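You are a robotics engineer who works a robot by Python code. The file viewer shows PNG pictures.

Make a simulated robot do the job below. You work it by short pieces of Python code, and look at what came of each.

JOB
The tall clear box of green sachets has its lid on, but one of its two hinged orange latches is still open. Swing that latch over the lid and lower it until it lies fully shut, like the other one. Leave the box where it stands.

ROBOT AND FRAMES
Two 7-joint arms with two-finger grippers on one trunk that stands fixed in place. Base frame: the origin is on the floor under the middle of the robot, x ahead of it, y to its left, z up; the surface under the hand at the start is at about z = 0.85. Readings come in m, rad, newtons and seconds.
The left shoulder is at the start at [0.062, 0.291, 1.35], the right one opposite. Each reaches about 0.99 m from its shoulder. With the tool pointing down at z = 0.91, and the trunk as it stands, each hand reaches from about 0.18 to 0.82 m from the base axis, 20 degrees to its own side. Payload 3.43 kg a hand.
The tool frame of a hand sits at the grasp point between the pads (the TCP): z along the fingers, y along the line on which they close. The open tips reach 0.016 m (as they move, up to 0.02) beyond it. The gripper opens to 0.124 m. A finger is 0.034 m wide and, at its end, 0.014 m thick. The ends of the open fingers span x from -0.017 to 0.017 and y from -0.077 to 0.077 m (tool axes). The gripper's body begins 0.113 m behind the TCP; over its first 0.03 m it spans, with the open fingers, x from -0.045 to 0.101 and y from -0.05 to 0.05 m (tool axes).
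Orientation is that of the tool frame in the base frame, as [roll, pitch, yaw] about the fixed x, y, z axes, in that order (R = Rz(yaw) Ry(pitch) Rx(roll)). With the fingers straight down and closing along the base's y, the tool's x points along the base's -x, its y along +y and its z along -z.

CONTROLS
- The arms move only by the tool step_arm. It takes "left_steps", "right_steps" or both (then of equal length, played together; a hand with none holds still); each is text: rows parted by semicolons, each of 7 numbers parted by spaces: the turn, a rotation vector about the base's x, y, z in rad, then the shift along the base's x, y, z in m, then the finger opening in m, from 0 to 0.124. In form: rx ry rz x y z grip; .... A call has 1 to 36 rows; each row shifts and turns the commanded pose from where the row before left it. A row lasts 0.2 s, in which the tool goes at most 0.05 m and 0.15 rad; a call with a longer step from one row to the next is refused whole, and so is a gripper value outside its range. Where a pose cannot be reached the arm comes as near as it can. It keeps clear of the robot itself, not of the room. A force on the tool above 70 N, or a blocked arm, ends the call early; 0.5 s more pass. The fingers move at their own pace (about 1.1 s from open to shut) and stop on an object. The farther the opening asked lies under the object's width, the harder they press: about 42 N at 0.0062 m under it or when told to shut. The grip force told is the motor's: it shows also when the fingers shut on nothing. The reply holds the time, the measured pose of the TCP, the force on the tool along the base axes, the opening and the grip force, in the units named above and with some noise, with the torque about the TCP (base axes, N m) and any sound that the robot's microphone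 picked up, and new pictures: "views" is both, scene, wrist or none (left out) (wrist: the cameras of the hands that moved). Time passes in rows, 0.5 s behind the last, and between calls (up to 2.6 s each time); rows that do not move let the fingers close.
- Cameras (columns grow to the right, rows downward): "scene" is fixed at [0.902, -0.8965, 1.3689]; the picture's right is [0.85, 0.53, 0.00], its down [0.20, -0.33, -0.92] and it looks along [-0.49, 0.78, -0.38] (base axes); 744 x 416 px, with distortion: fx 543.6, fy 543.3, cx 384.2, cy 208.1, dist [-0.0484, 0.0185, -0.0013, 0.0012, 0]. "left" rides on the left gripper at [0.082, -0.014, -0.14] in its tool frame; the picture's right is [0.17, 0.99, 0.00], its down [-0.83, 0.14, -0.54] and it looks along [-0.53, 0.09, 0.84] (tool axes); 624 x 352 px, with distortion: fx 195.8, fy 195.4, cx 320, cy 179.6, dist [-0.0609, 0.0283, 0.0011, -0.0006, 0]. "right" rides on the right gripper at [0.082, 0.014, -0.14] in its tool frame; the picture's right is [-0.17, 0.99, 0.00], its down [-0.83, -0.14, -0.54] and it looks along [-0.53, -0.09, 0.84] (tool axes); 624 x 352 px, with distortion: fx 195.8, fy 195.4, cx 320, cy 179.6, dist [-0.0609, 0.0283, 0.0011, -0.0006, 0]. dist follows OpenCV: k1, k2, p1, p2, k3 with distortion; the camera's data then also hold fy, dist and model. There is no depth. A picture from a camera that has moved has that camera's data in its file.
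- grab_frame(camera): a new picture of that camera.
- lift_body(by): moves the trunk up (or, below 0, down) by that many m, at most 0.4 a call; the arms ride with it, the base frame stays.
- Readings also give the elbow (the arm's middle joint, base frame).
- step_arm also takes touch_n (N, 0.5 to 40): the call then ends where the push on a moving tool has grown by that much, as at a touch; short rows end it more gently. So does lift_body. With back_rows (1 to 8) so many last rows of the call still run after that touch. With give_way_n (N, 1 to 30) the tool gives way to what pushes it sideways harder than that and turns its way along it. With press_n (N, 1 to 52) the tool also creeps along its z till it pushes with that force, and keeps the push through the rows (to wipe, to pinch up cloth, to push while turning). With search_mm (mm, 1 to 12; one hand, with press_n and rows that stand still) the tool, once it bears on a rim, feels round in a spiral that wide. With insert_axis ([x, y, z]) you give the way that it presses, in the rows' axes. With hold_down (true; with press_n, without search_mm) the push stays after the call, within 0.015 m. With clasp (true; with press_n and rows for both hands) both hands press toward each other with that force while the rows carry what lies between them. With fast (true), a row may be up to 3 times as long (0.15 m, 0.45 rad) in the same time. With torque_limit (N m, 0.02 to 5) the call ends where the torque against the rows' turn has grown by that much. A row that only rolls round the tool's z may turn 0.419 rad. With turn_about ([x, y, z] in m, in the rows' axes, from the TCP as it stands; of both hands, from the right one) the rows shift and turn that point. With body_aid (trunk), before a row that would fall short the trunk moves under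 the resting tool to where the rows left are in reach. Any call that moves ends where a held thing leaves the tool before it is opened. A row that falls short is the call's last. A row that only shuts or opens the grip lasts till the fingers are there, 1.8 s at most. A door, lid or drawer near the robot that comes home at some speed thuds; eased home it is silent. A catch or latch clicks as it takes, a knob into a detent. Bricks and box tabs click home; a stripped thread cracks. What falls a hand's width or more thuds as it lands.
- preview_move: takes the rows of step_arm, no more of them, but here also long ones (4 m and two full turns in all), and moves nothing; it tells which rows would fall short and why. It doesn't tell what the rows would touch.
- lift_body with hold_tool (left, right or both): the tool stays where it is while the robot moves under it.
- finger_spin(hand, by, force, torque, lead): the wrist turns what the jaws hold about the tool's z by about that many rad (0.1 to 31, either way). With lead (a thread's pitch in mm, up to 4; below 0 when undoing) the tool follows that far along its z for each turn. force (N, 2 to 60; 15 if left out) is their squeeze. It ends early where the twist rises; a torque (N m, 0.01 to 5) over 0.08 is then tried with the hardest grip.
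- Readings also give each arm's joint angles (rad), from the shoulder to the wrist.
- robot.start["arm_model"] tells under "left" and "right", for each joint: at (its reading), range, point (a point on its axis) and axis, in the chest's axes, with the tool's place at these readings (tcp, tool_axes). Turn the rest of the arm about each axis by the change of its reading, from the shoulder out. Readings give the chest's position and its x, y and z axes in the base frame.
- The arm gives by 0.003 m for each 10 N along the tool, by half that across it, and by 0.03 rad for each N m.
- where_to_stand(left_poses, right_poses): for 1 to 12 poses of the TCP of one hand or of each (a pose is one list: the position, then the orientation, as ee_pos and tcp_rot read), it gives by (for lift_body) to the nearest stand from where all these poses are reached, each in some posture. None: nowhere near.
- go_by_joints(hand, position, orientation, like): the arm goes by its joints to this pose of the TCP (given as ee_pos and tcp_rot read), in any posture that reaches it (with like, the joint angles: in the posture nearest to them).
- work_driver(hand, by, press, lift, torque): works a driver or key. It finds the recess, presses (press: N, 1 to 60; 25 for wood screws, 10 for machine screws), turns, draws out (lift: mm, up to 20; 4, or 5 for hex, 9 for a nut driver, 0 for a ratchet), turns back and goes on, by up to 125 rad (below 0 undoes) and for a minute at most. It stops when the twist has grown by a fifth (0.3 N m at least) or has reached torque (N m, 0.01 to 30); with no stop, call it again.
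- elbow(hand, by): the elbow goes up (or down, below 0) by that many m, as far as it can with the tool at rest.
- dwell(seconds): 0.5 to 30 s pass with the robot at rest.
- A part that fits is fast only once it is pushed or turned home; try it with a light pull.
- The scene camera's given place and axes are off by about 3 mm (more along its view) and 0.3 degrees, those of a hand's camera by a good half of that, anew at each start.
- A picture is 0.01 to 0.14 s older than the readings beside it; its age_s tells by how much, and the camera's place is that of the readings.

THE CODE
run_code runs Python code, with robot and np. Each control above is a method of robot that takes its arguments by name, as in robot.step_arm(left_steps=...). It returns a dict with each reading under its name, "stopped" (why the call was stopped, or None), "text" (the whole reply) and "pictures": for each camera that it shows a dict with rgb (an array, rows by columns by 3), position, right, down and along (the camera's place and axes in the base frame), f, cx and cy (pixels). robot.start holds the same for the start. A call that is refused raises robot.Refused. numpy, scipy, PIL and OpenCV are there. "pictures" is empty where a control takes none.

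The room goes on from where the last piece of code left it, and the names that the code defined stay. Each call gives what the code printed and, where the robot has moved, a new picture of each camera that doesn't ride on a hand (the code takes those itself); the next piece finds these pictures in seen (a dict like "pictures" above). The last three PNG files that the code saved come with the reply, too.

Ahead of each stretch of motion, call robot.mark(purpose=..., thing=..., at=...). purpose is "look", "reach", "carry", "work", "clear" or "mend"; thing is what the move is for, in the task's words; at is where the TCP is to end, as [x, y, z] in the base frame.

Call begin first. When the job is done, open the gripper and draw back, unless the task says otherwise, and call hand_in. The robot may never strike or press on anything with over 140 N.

Request:
begin()

```text
The code runs in /workdir/runs/start0.
time_s: 0.0
left_ee_pos: [0.5126, 0.0029, 1.2281]
left_tcp_rot: [3.141, -0.001, 3.14]
left_wrist_force: [0.2, -0.7, -0.5]
left_ft_torque: [0.02, 0.02, 0.01]
left_width: 0.1241
left_grip_force: 0.1
left_joint angles: [2.522, 0.007, -1.752, 1.466, -1.459, 0.574, 3.011]
left_elbow: [0.3945, 0.2617, 1.5485]
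right_ee_pos: [0.4214, -0.4765, 1.2027]
right_tcp_rot: [3.14, 0.0, -3.141]
right_wrist_force: [0.4, 0.0, -0.4]
right_ft_torque: [-0.03, 0.0, -0.03]
right_width: 0.1242
right_grip_force: 0.1
right_joint angles: [0.101, 2.224, 0.379, 2.079, -1.25, 0.541, 2.389]
right_elbow: [0.1597, -0.5919, 1.5733]
trunk travel left (down, up): [-0.501, 0.09]
chest position: [0.0434, 0.0009, 1.3575]
chest axes: [[0.9236, 0.0002, -0.3833], [-0.0002, 1.0, 0.0], [0.3833, 0.0001, 0.9236]]
at 0 s; pictures: scene
```

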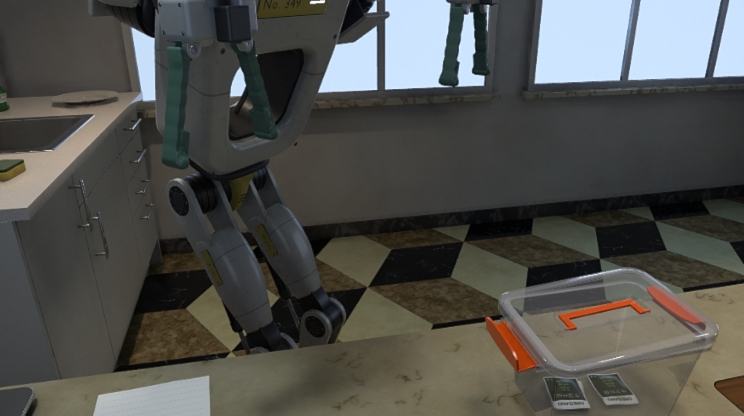

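```python
from PIL import Image
import cv2
print(robot.start.keys())
P={}
for c in ['scene','left','right']:
    r=robot.grab_frame(camera=c)
    p=r['pictures'][c]; P[c]=p
    print(c,{k:v for k,v in p.items() if k!='rgb'})
im=Image.fromarray(P['scene']['rgb']).crop((464,246,744,416)).resize((1400,850),Image.LANCZOS); im.save('s.png')
Image.fromarray(P['left']['rgb']).resize((1248,704),Image.LANCZOS).save('l.png')
Image.fromarray(P['right']['rgb']).resize((1248,704),Image.LANCZOS).save('r.png')
```

```text
dict_keys(['stopped', 'text', 'time_s', 'left_ee_pos', 'left_tcp_rot', 'left_wrist_force', 'left_ft_torque', 'left_width', 'left_grip_force', 'left_joint angles', 'left_elbow', 'right_ee_pos', 'right_tcp_rot', 'right_wrist_force', 'right_ft_torque', 'right_width', 'right_grip_force', 'right_joint angles', 'right_elbow', 'trunk travel left (down, up)', 'chest position', 'chest axes', 'pictures', 'arm_model'])
scene {'position': array([ 0.902 , -0.8965,  1.3689]), 'right': array([0.8494, 0.5278, 0.    ]), 'down': array([ 0.2019, -0.325 , -0.9239]), 'along': array([-0.4876,  0.7847, -0.3826]), 'f': 543.6, 'cx': 384.2, 'cy': 208.1, 'fy': 543.3, 'dist': array([-0.0484,  0.0185, -0.0013,  0.0012,  0.    ]), 'model': 'radial', 'age_s': 0.1}
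left {'position': array([ 0.431 , -0.0115,  1.3682]), 'right': array([-0.1647,  0.9863,  0.0019]), 'down': array([0.8321, 0.1379, 0.5373]), 'along': array([ 0.5296,  0.09  , -0.8434]), 'f': 195.8, 'cx': 320.0, 'cy': 179.6, 'fy': 195.4, 'dist': array([-0.0609,  0.0283,  0.0011, -0.0006,  0.    ]), 'model': 'radial', 'age_s': 0.087}
right {'position': array([ 0.3406, -0.4651,  1.3433]), 'right': array([ 1.658e-01,  9.861e-01, -2.000e-04]), 'down': array([ 0.8295, -0.1394,  0.5408]), 'along': array([ 0.5333, -0.0898, -0.8411]), 'f': 195.8, 'cx': 320.0, 'cy': 179.6, 'fy': 195.4, 'dist': array([-0.0609,  0.0283,  0.0011, -0.0006,  0.    ]), 'model': 'radial', 'age_s': 0.086}
at 0 s; pictures: s.png, l.png, r.png
```

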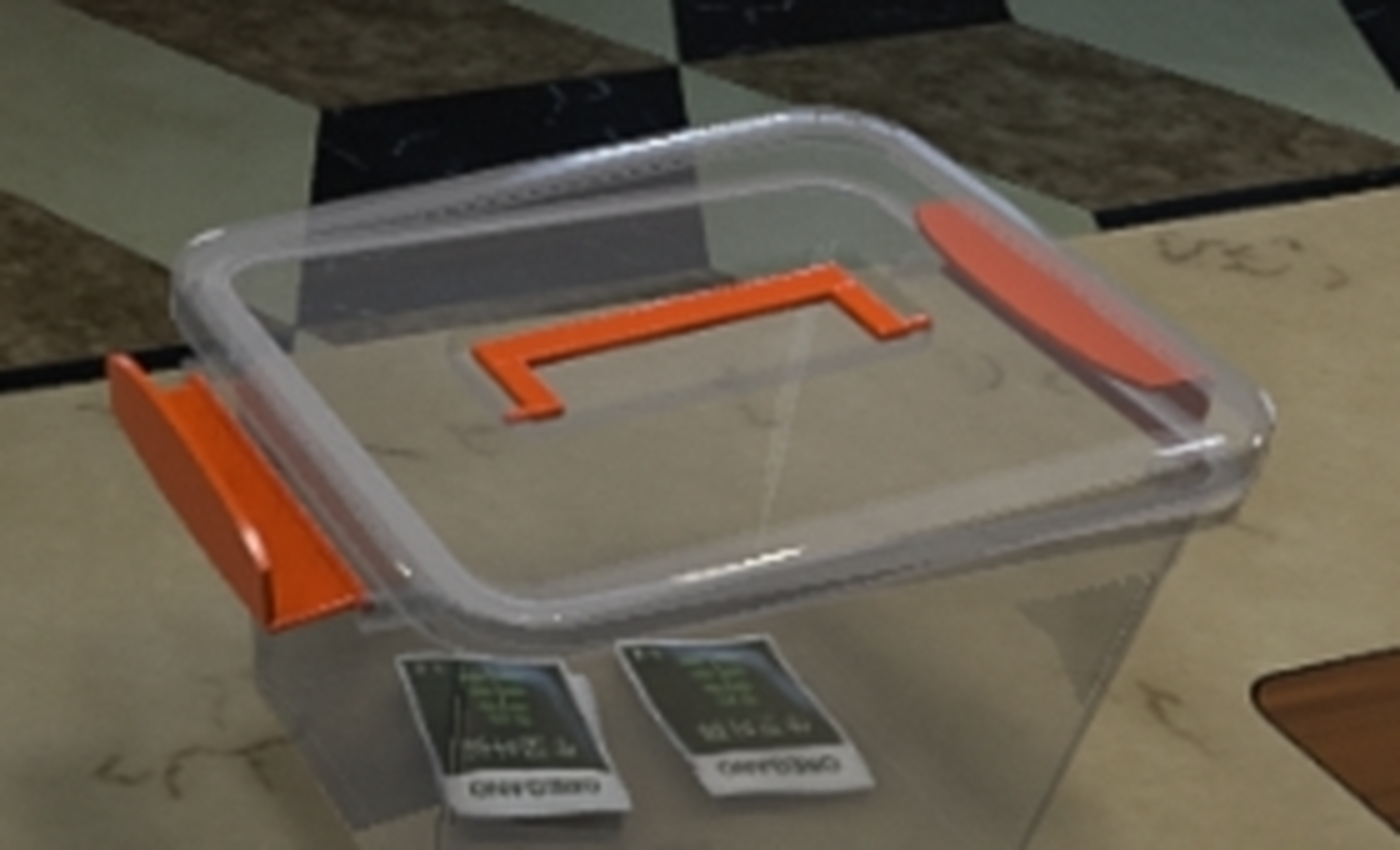

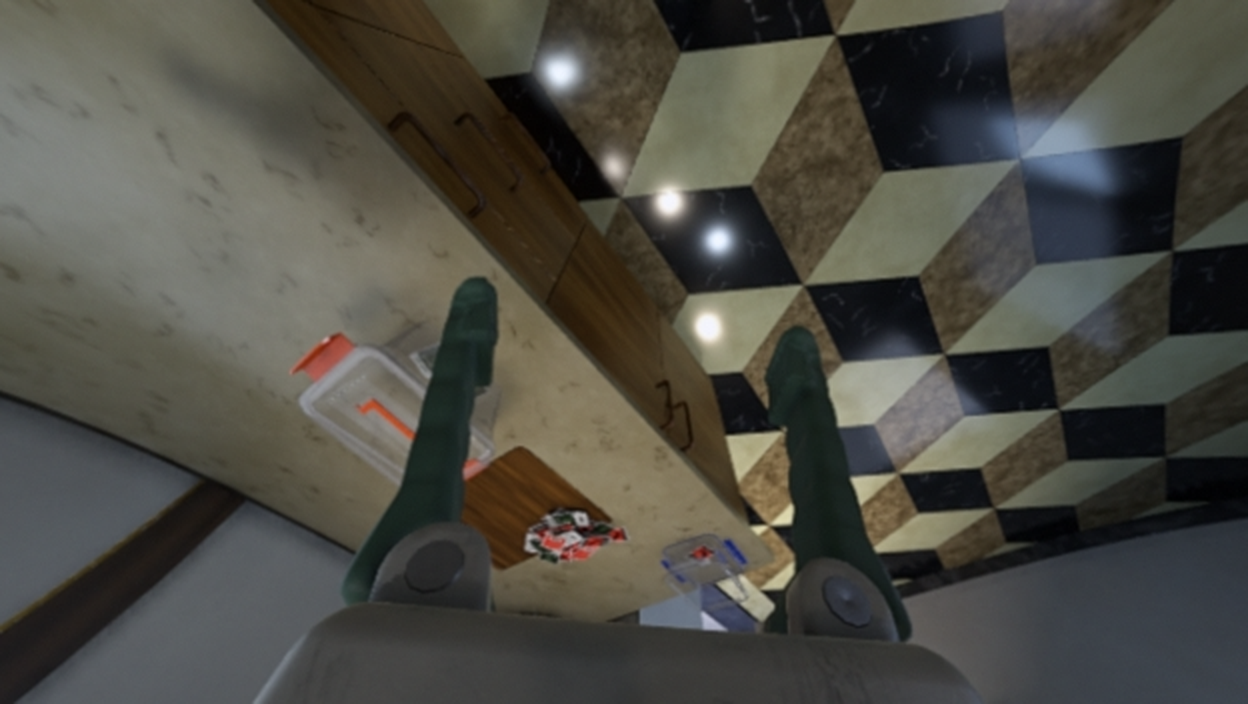

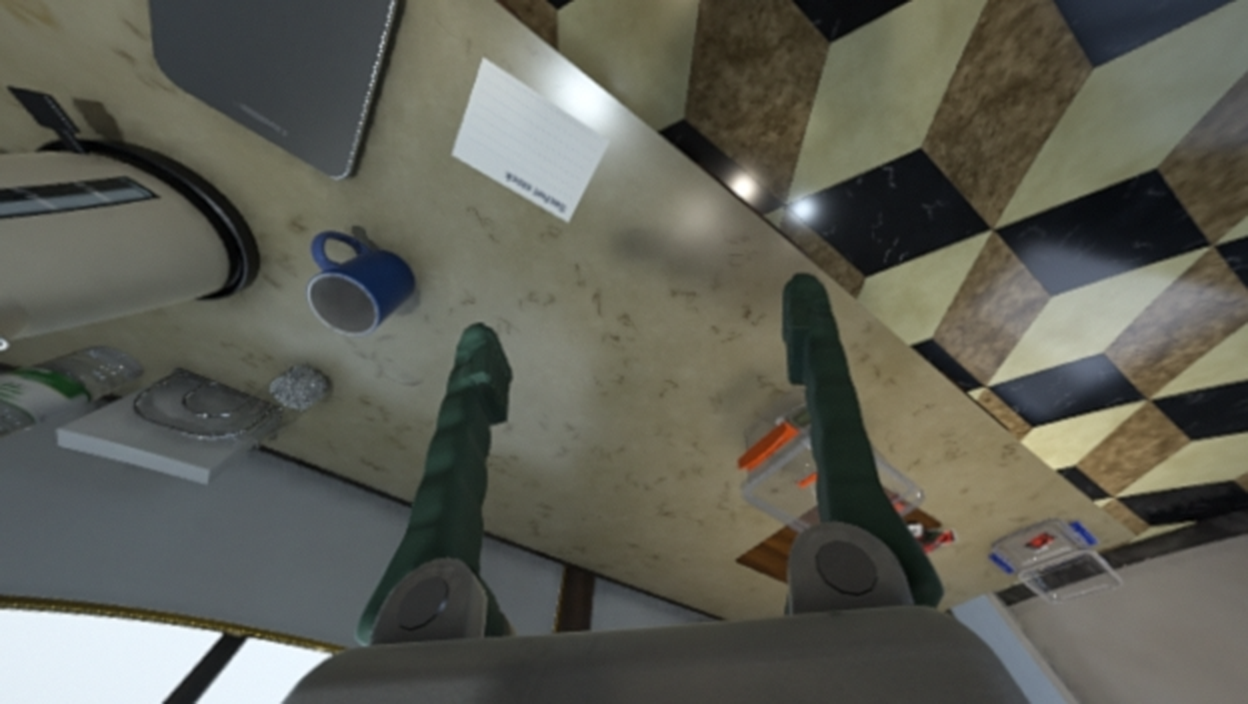

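```python
def crop(p,box,s,name):
    im=Image.fromarray(p['rgb']).crop(box); im=im.resize((im.width*s,im.height*s),Image.BICUBIC); im.save(name)
crop(P['scene'],(474,296,554,386),12,'s.png')
crop(P['left'],(135,150,265,260),9,'l.png')
crop(P['right'],(360,190,480,290),10,'r.png')
def ray(p,u,v):
    K=np.array([[p['f'],0,p['cx']],[0,p['fy'],p['cy']],[0,0,1]])
    x,y=cv2.undistortPointsIter(np.array([[[u,v]]],float),K,np.array(p['dist'],float),None,None,(3,100,1e-9))[0,0]
    d=x*np.array(p['right'])+y*np.array(p['down'])+np.array(p['along'])
    return np.array(p['position']),d/np.linalg.norm(d)
def proj(p,X):
    X=np.atleast_2d(X)-p['position']
    C=X@np.array([p['right'],p['down'],p['along']]).T
    K=np.array([[p['f'],0,p['cx']],[0,p['fy'],p['cy']],[0,0,1]])
    return cv2.projectPoints(C,np.zeros(3),np.zeros(3),K,np.array(p['dist'],float))[0][:,0]
def tri(obs):
    A=np.zeros((3,3));b=np.zeros(3)
    for p,u,v in obs:
        o,d=ray(p,u,v);M=np.eye(3)-np.outer(d,d);A+=M;b+=M@o
    X=np.linalg.solve(A,b)
    return X,[np.round(proj(p,X)[0]-[u,v],1) for p,u,v in obs]
def onz(p,u,v,z):
    o,d=ray(p,u,v);return o+d*(z-o[2])/d[2]
```

```text
at 0 s; pictures: s.png, l.png, r.png
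```

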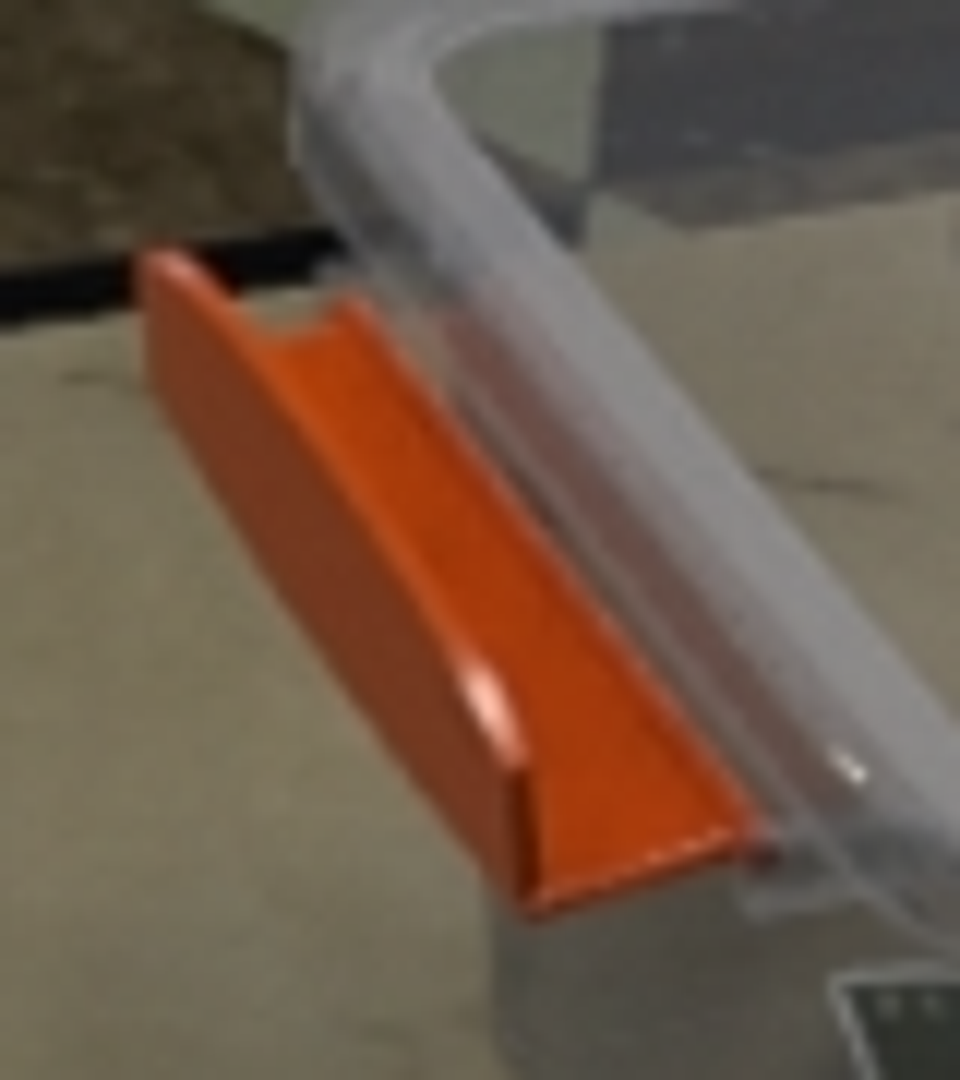

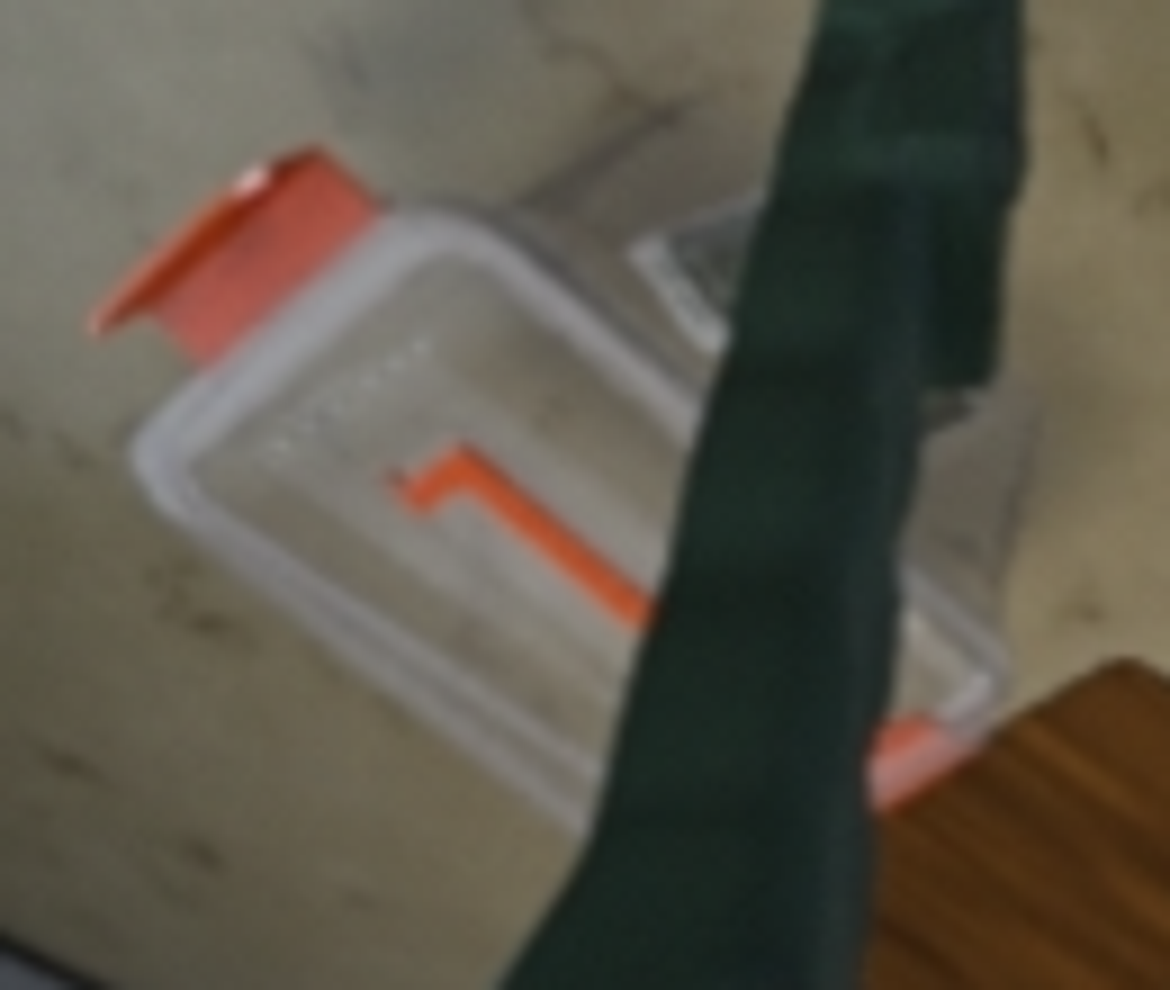

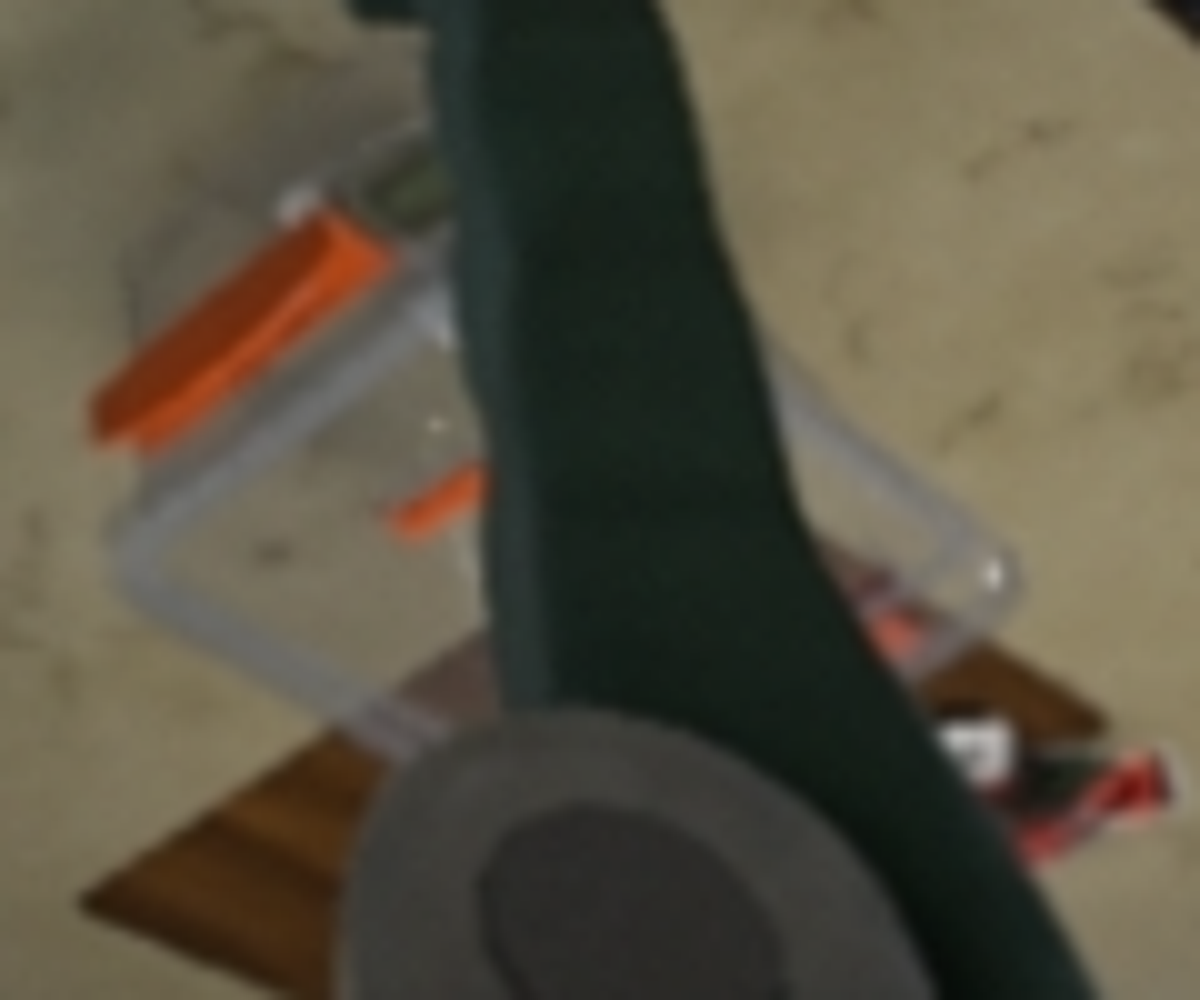

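```python
S=lambda X,Y:(P['scene'],474+X/12-.5,296+Y/12-.5)
S5=lambda X,Y:(P['scene'],464+X/5-.5,246+Y/5-.5)
L=lambda X,Y:(P['left'],135+X/9-.5,150+Y/9-.5)
R=lambda X,Y:(P['right'],360+X/10-.5,190+Y/10-.5)
np.set_printoptions(precision=4,suppress=True)
pts={'elbow_far':[S(530,915),R(90,405)],
'hinge_far':[S(765,840),L(205,368),R(145,455)],
'top_far':[S(520,765),L(92,328),R(100,440)],
'hinge_near':[S(355,300),L(385,210),R(395,255)],
'elbow_near':[S(150,385),L(318,148),R(330,205)],
'handle_c':[S5(473,348),L(462,440)],
'handle_p':[S5(505,417),L(392,478),R(385,515)],
'shut_near':[S5(918,208),L(925,715)],
}
T={}
for k,o in pts.items():
    T[k],e=tri(o);print(k,T[k],e)
crop(P['scene'],(620,266,730,356),10,'s.png')
```

```text
elbow_far [ 0.7696 -0.3993  0.9639] [array([-0.6,  0.7]), array([0.3, 0.3])]
hinge_far [ 0.787  -0.3827  0.9666] [array([-0.3,  2. ]), array([-1.3,  0.6]), array([ 1.1, -0.5])]
top_far [ 0.7666 -0.398   0.9781] [array([-0.7,  1.6]), array([-0.7,  0.4]), array([ 0.8, -0.1])]
hinge_near [ 0.7217 -0.3168  0.9667] [array([-0.1,  1.5]), array([-1. ,  0.4]), array([ 1. , -0.3])]
elbow_near [ 0.7065 -0.3338  0.9614] [array([0.6, 0.8]), array([-0.8, -0.2]), array([ 0.6, -0.2])]
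handle_c [ 0.7832 -0.295   0.9857] [array([-0.9,  0.3]), array([0.2, 0.4])]
handle_p [ 0.8006 -0.3215  0.9859] [array([1. , 1.2]), array([-1.2,  0.2]), array([ 0.9, -0.5])]
shut_near [ 0.8694 -0.1704  0.9888] [array([-1.1,  0.7]), array([0.1, 0.6])]
at 0 s; pictures: s.png
```

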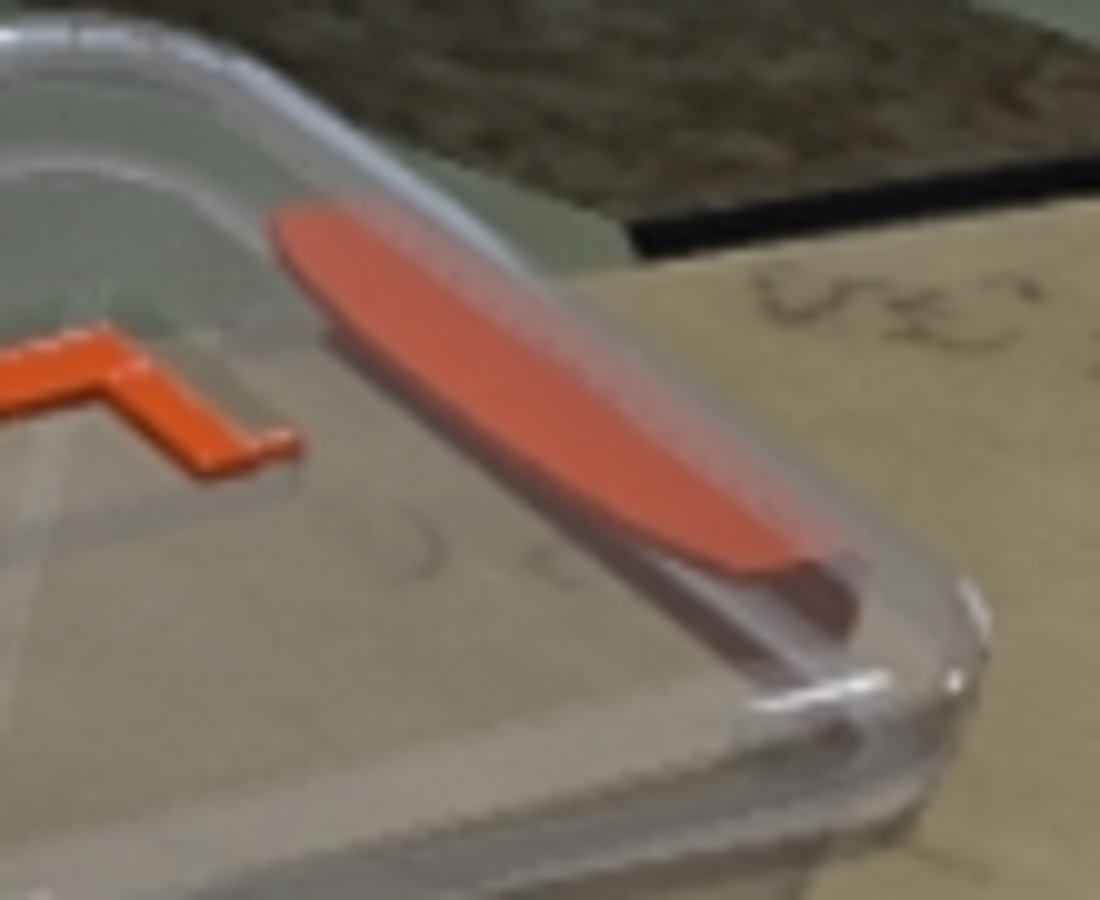

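```python
def cropg(p,box,s,name,g=0.6):
    a=(255*(p['rgb']/255.)**g).astype(np.uint8)
    im=Image.fromarray(a).crop(box); im=im.resize((im.width*s,im.height*s),Image.BICUBIC); im.save(name)
cropg(P['scene'],(140,60,300,180),8,'s.png')
cropg(P['scene'],(420,10,510,100),10,'l.png')
print('mug',onz(P['right'],345/2,300/2,0.94),onz(P['right'],390/2,280/2,0.85))
print('kettle',onz(P['right'],255/2,260/2,0.85))
for k,(X,Y) in {'lid L':(185,255),'lid top':(830,110),'lid R':(1270,410),'lid front':(520,625),'h2':(835,265),'hp2':(930,322),'shut far':(1210,378)}.items():
    print(k,onz(*S5(X,Y),0.987))
print(tri([(P['scene'],209,376),(P['right'],608/2,143/2)]))
print(tri([S5(1250,690),L(1130,655)]))
```

```text
mug [ 0.4606 -0.8271  0.94  ] [ 0.4714 -0.8295  0.85  ]
kettle [ 0.414  -0.9938  0.85  ]
lid L [ 0.707  -0.2917  0.987 ]
lid top [ 0.84   -0.1175  0.987 ]
lid R [ 0.9583 -0.2224  0.987 ]
lid front [ 0.8225 -0.3966  0.987 ]
h2 [ 0.8557 -0.2072  0.987 ]
hp2 [ 0.8813 -0.2235  0.987 ]
shut far [ 0.9448 -0.2147  0.987 ]
(array([ 0.3631, -0.5045,  0.8533]), [array([-0.4,  0.1]), array([0.2, 0.1])])
(array([ 0.978 , -0.1422,  0.8505]), [array([-1.2,  0.6]), array([0.1, 0.5])])
at 0 s; pictures: s.png, l.png
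```

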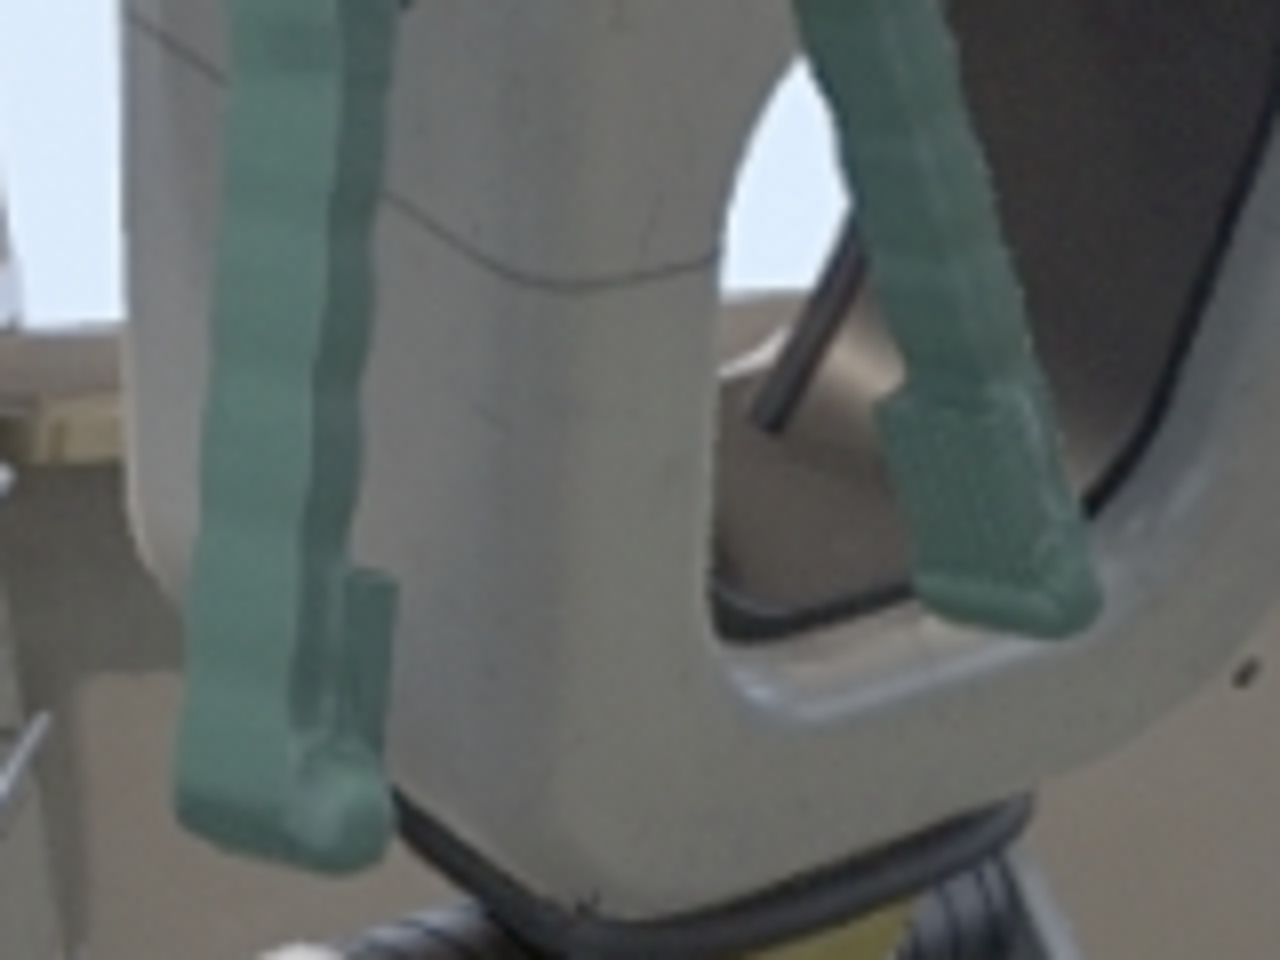

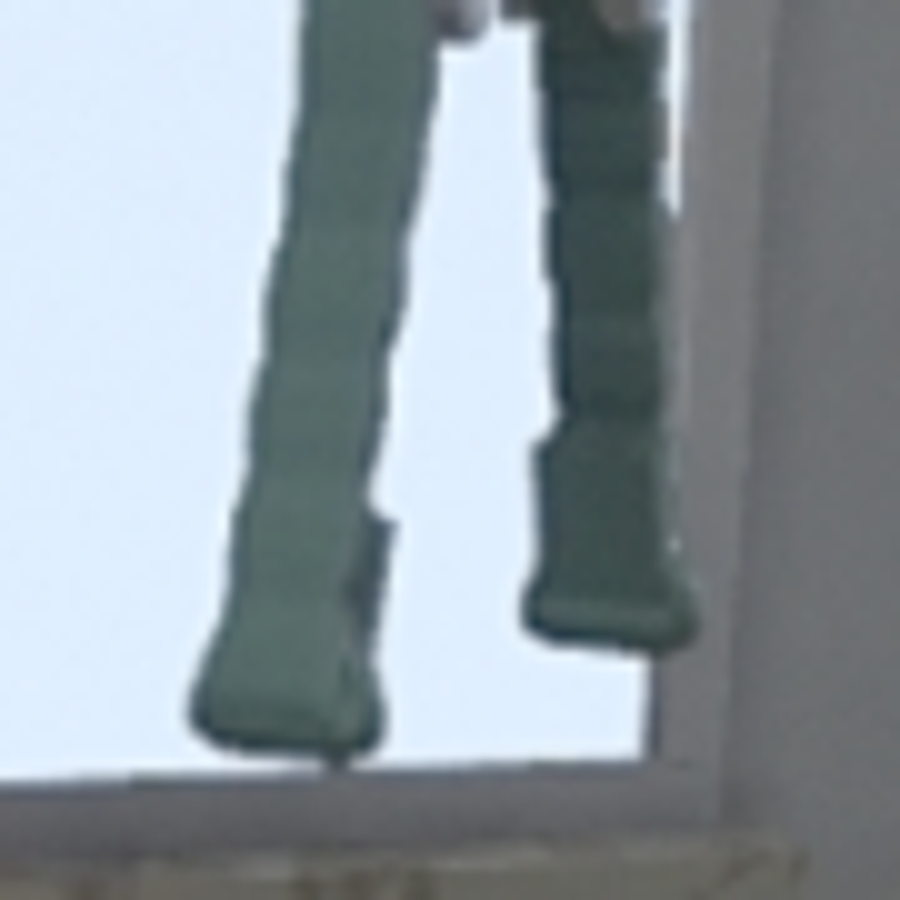

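```python
from scipy.spatial.transform import Rotation as Rot
H=(T['hinge_far']+T['hinge_near'])/2
h=T['hinge_near']-T['hinge_far']+T['elbow_near']-T['elbow_far'];h[2]=0;h/=np.linalg.norm(h)
n=np.array([h[1],-h[0],0]);up=np.array([0,0,1.])
print(H,h,n)
loc=lambda X:np.array([(X-H)@n,(X-H)@h,X[2]-H[2]])
for k in T: print(k,loc(T[k]))
for xy in [(255,690),(355,830)]: print('base',loc(onz(*S5(*xy),0.852)))
for k,(X,Y) in {'lid L':(185,255),'lid top':(830,110),'lid R':(1270,410),'lid front':(520,625),'h1':(473,348),'h2':(835,265),'hp1':(505,417),'hp2':(930,322),'shut far':(1210,378)}.items():
    print(k,loc(onz(*S5(X,Y),0.987)))
def Rtool(beta):
    b=np.radians(beta);z=n*np.sin(b)-up*np.cos(b);x=h;y=np.cross(z,x)
    return Rot.from_matrix(np.array([x,y,z]).T)
W=lambda s,z,t=0:H+s*n+z*up+t*h
def rows(poses,p0,R0):
    out=[]
    for p,Rr,g in poses:
        rv=(Rr*R0.inv()).as_rotvec();d=p-p0
        out.append(' '.join('%.5f'%v for v in [*rv,*d,g]));p0,R0=p,Rr
    return '; '.join(out)
p0=np.array(robot.start['right_ee_pos']);R0=Rot.from_euler('xyz',robot.start['right_tcp_rot'])
r=robot.preview_move(right_steps=rows([(W(-0.07,0.05),Rtool(20),0),(W(-0.045,0.02),Rtool(20),0),(W(-0.02,0.04),Rtool(10),0),(W(0.01,0.045),Rtool(0),0),(W(0.0,0.12),Rtool(0),0)],p0,R0))
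print(r['text'])
```

```text
[ 0.7544 -0.3497  0.9667] [-0.6988  0.7154  0.    ] [0.7154 0.6988 0.    ]
elbow_far [-0.0238 -0.0461 -0.0028]
hinge_far [ 0.0003 -0.0463 -0.    ]
top_far [-0.025  -0.0431  0.0114]
hinge_near [-0.0003  0.0463  0.    ]
elbow_near [-0.0231  0.0448 -0.0052]
handle_c [0.0588 0.019  0.019 ]
handle_p [ 0.0528 -0.0121  0.0192]
shut_near [0.2076 0.0479 0.0222]
base [ 0.0324  0.0566 -0.1147]
base [ 0.0346  0.0001 -0.1147]
lid L [0.0067 0.0746 0.0203]
lid top [0.2235 0.1064 0.0203]
lid R [ 0.2348 -0.0514  0.0203]
lid front [ 0.016  -0.0811  0.0203]
h1 [0.0592 0.0176 0.0203]
h2 [0.1721 0.0312 0.0203]
hp1 [ 0.0519 -0.011   0.0203]
hp2 [0.179  0.0016 0.0203]
shut far [ 0.2306 -0.0364  0.0203]
right hand would fall short: row 3, 4, 5 (row 3: joint 1, 2 at its end (1 is at the shoulder); short by 0.015 m and 0.07 rad; another posture of the arm reaches the last pose; with body_aid the robot looks for a place from which the rows are in reach)
at 0 s; pictures: scene
```

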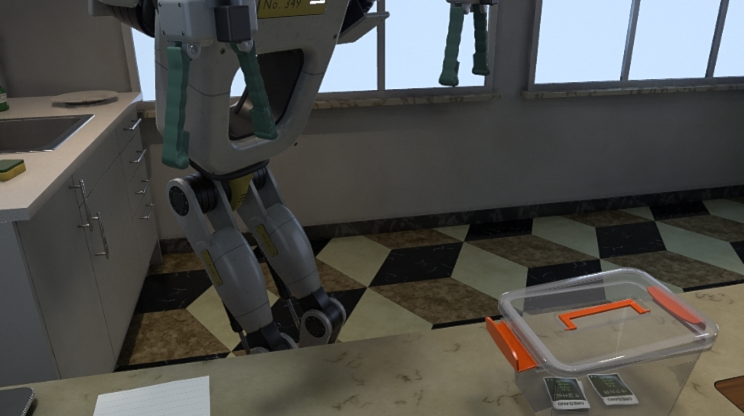

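```python
def ang(a,b,z=0.987):
    A=onz(*a,z);B=onz(*b,z);d=B-A;return np.round(np.degrees(np.arctan2(d[1],d[0])),1),loc(A),loc(B)
print('L end',ang(L(150,420),L(410,215)))
print('L far long',ang(L(160,510),L(580,840)))
print('L near long',ang(L(480,250),L(985,660)))
print('L handle',ang(L(462,440),L(660,605)))
print('S back',ang(S5(230,225),S5(800,112)))
print('S front',ang(S5(560,620),S5(1220,455)))
print('S left',ang(S5(215,280),S5(450,580)))
print('S right',ang(S5(900,135),S5(1260,385)))
print('R end',ang(R(150,530),R(420,310)))
print('R far long',ang(R(150,600),R(400,745)))
print('R near long',ang(R(780,375),R(975,530)))
print('counter S',ang((P['scene'],0,387),(P['scene'],480,321),0.852))
print('counter R',ang((P['right'],250,2),(P['right'],456,173),0.852))
print('counter L',ang((P['left'],128,1),(P['left'],340,228),0.852))
print(robot.start['arm_model']['right'])
acc=[robot.grab_frame(camera='scene')['pictures']['scene']['rgb'].astype(float) for i in range(6)]
Pa=dict(P['scene']);Pa['rgb']=np.mean(acc,0)
cropg(Pa,(474,256,734,416),6,'s.png',0.8)
```

```text
L end (np.float64(132.9), array([ 0.0023, -0.0456,  0.0203]), array([0.0053, 0.0745, 0.0203]))
L far long (np.float64(37.4), array([ 0.0219, -0.0747,  0.0203]), array([ 0.1817, -0.0943,  0.0203]))
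L near long (np.float64(44.4), array([0.0224, 0.0804, 0.0203]), array([0.2009, 0.0808, 0.0203]))
L handle (np.float64(40.4), array([0.0575, 0.0215, 0.0203]), array([0.1296, 0.0165, 0.0203]))
S back (np.float64(50.7), array([0.0247, 0.0861, 0.0203]), array([0.2142, 0.1073, 0.0203]))
S front (np.float64(49.8), array([ 0.0253, -0.0816,  0.0203]), array([ 0.2092, -0.0641,  0.0203]))
S left (np.float64(-45.9), array([0.0093, 0.0614, 0.0203]), array([ 0.0088, -0.0639,  0.0203]))
S right (np.float64(-42.9), array([0.2341, 0.0886, 0.0203]), array([ 0.2405, -0.0419,  0.0203]))
R end (np.float64(136.6), array([ 0.002 , -0.0567,  0.0203]), array([-0.0019,  0.0438,  0.0203]))
R far long (np.float64(41.7), array([ 0.0238, -0.0784,  0.0203]), array([ 0.1375, -0.0836,  0.0203]))
R near long (np.float64(41.5), array([0.0953, 0.0841, 0.0203]), array([0.1953, 0.0792, 0.0203]))
counter S (np.float64(45.4), array([-0.676 ,  0.1984, -0.1147]), array([ 0.0424,  0.2118, -0.1147]))
counter R (np.float64(45.1), array([-0.5392,  0.2013, -0.1147]), array([ 0.1241,  0.2106, -0.1147]))
counter L (np.float64(45.0), array([-0.2908,  0.2097, -0.1147]), array([ 0.494 ,  0.2195, -0.1147]))
{'at': [0.10158, 2.22303, 0.37804, 2.07834, -1.24913, 0.54035, 2.38988], 'range': [[-1.15192, 2.96706], [-0.40143, 2.56563], [-2.56563, 2.56563], [0.03491, 2.51327], [-1.46608, 1.46608], [-2.00713, 2.00713], [-3.00197, 3.00197]], 'point': [[0.02, -0.2161, 0.0], [0.02, -0.291, 0.0], [0.0129, -0.3827, 0.0697], [0.025, -0.5896, 0.2448], [0.2605, -0.4484, 0.2798], [0.3148, -0.4766, 0.2278], [0.3359, -0.4765, 0.177]], 'axis': [[0.0, -1.0, 0.0], [-0.9948, 0.0, -0.1014], [-0.0616, -0.7947, 0.6039], [-0.4421, 0.5642, 0.6973], [0.3811, -0.5856, 0.7154], [0.6306, 0.7305, 0.2621], [0.3837, 0.0001, -0.9234]], 'slides': [False, False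, False, False, False, False, False], 'tcp': [0.4088, -0.4765, 0.0016], 'tool_axes': [[-0.9234, -0.0001, -0.3837], [-0.0001, 1.0, 0.0001], [0.3837, 0.0001, -0.9234]]}
at 0 s; pictures: s.png
```

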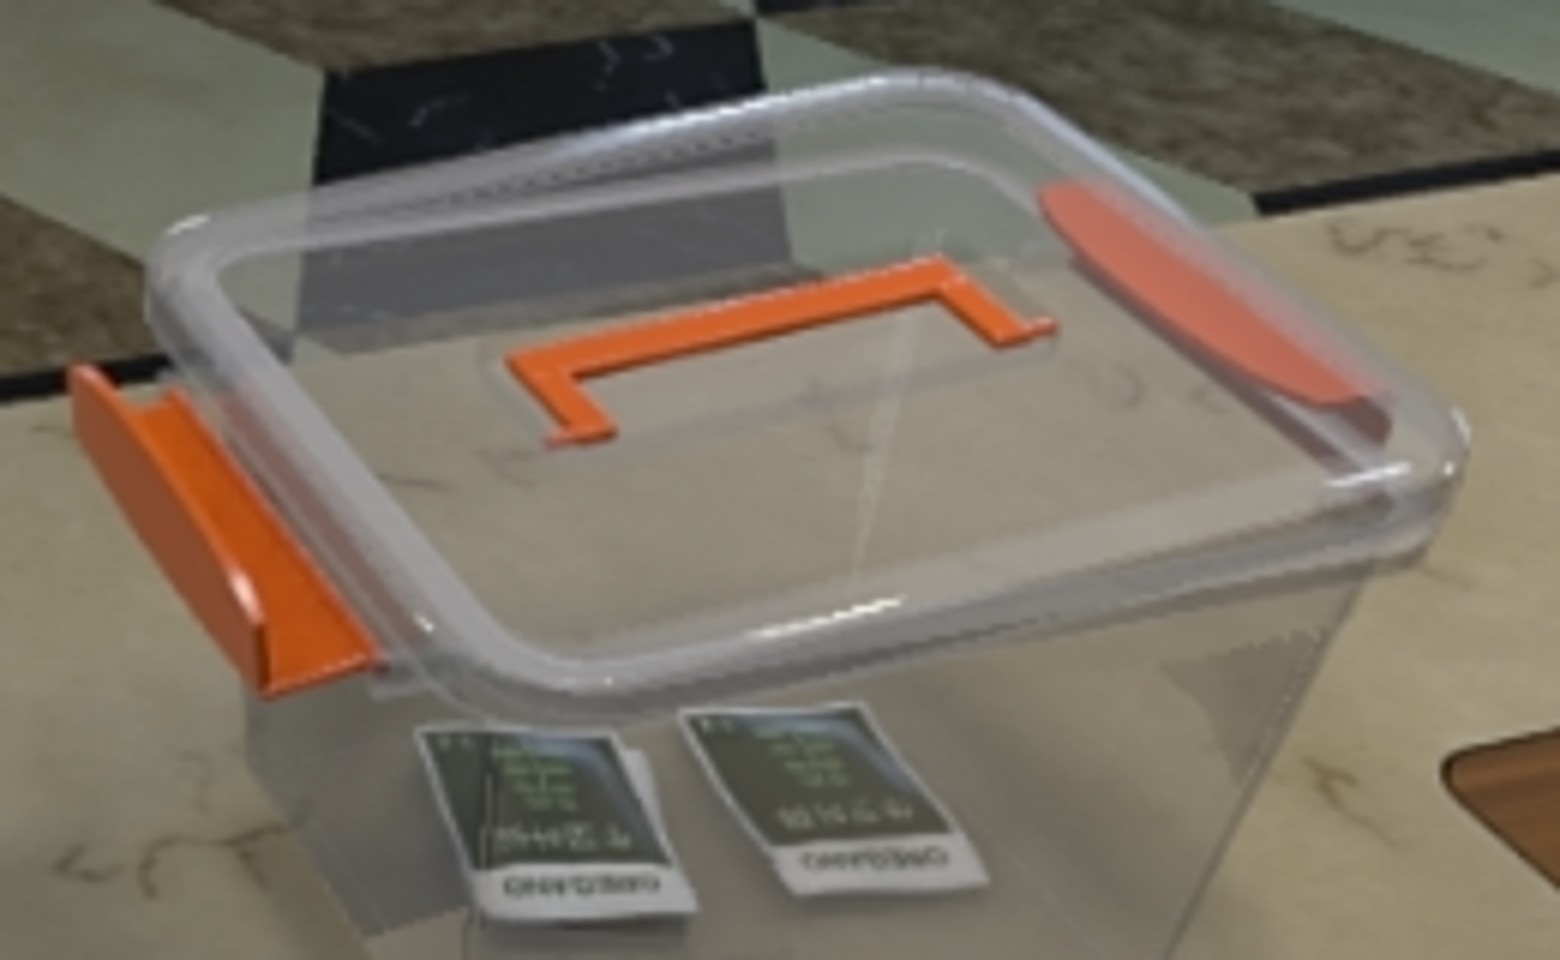

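```python
def avg(c,k=6):
    ps=[robot.grab_frame(camera=c)['pictures'][c] for i in range(k)]
    q=dict(ps[-1]);q['rgb']=np.mean([p['rgb'].astype(float) for p in ps],0)
    for key in ['position','right','down','along']: q[key]=np.mean([p[key] for p in ps],0)
    return q
La=avg('left');Ra=avg('right');S0=Pa
cropg(La,(135,150,265,260),10,'l.png',0.8)
cropg(Pa,(600,260,730,370),10,'s.png',0.8)
cropg(Ra,(360,190,480,290),10,'r.png',0.8)
def plane(a,b):
    o,d1=ray(*a);_,d2=ray(*b);m=np.cross(d1,d2);m/=np.linalg.norm(m);return m,m@o
def line(pl1,pl2,ss):
    return [loc(np.linalg.solve(np.array([pl1[0],pl2[0],n]),[pl1[1],pl2[1],n@H+s])) for s in ss]
print('handle',line(plane(S5(473,348),S5(835,265)),plane(L(462,440),L(660,605)),[0.06,0.16]))
print('near long',line(plane(S5(230,235),S5(800,120)),plane(L(480,250),L(985,660)),[0.02,0.2]))
print('far long',line(plane(S5(560,615),S5(1220,445)),plane(L(170,500),L(585,815)),[0.02,0.2]))
```

```text
handle [array([0.06  , 0.0195, 0.0188]), array([0.16  , 0.0218, 0.0267])]
near long [array([0.02  , 0.0807, 0.0205]), array([0.2   , 0.0895, 0.0289])]
far long [array([ 0.02  , -0.0756,  0.0153]), array([ 0.2   , -0.0713,  0.0297])]
at 0 s; pictures: l.png, s.png, r.png
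```

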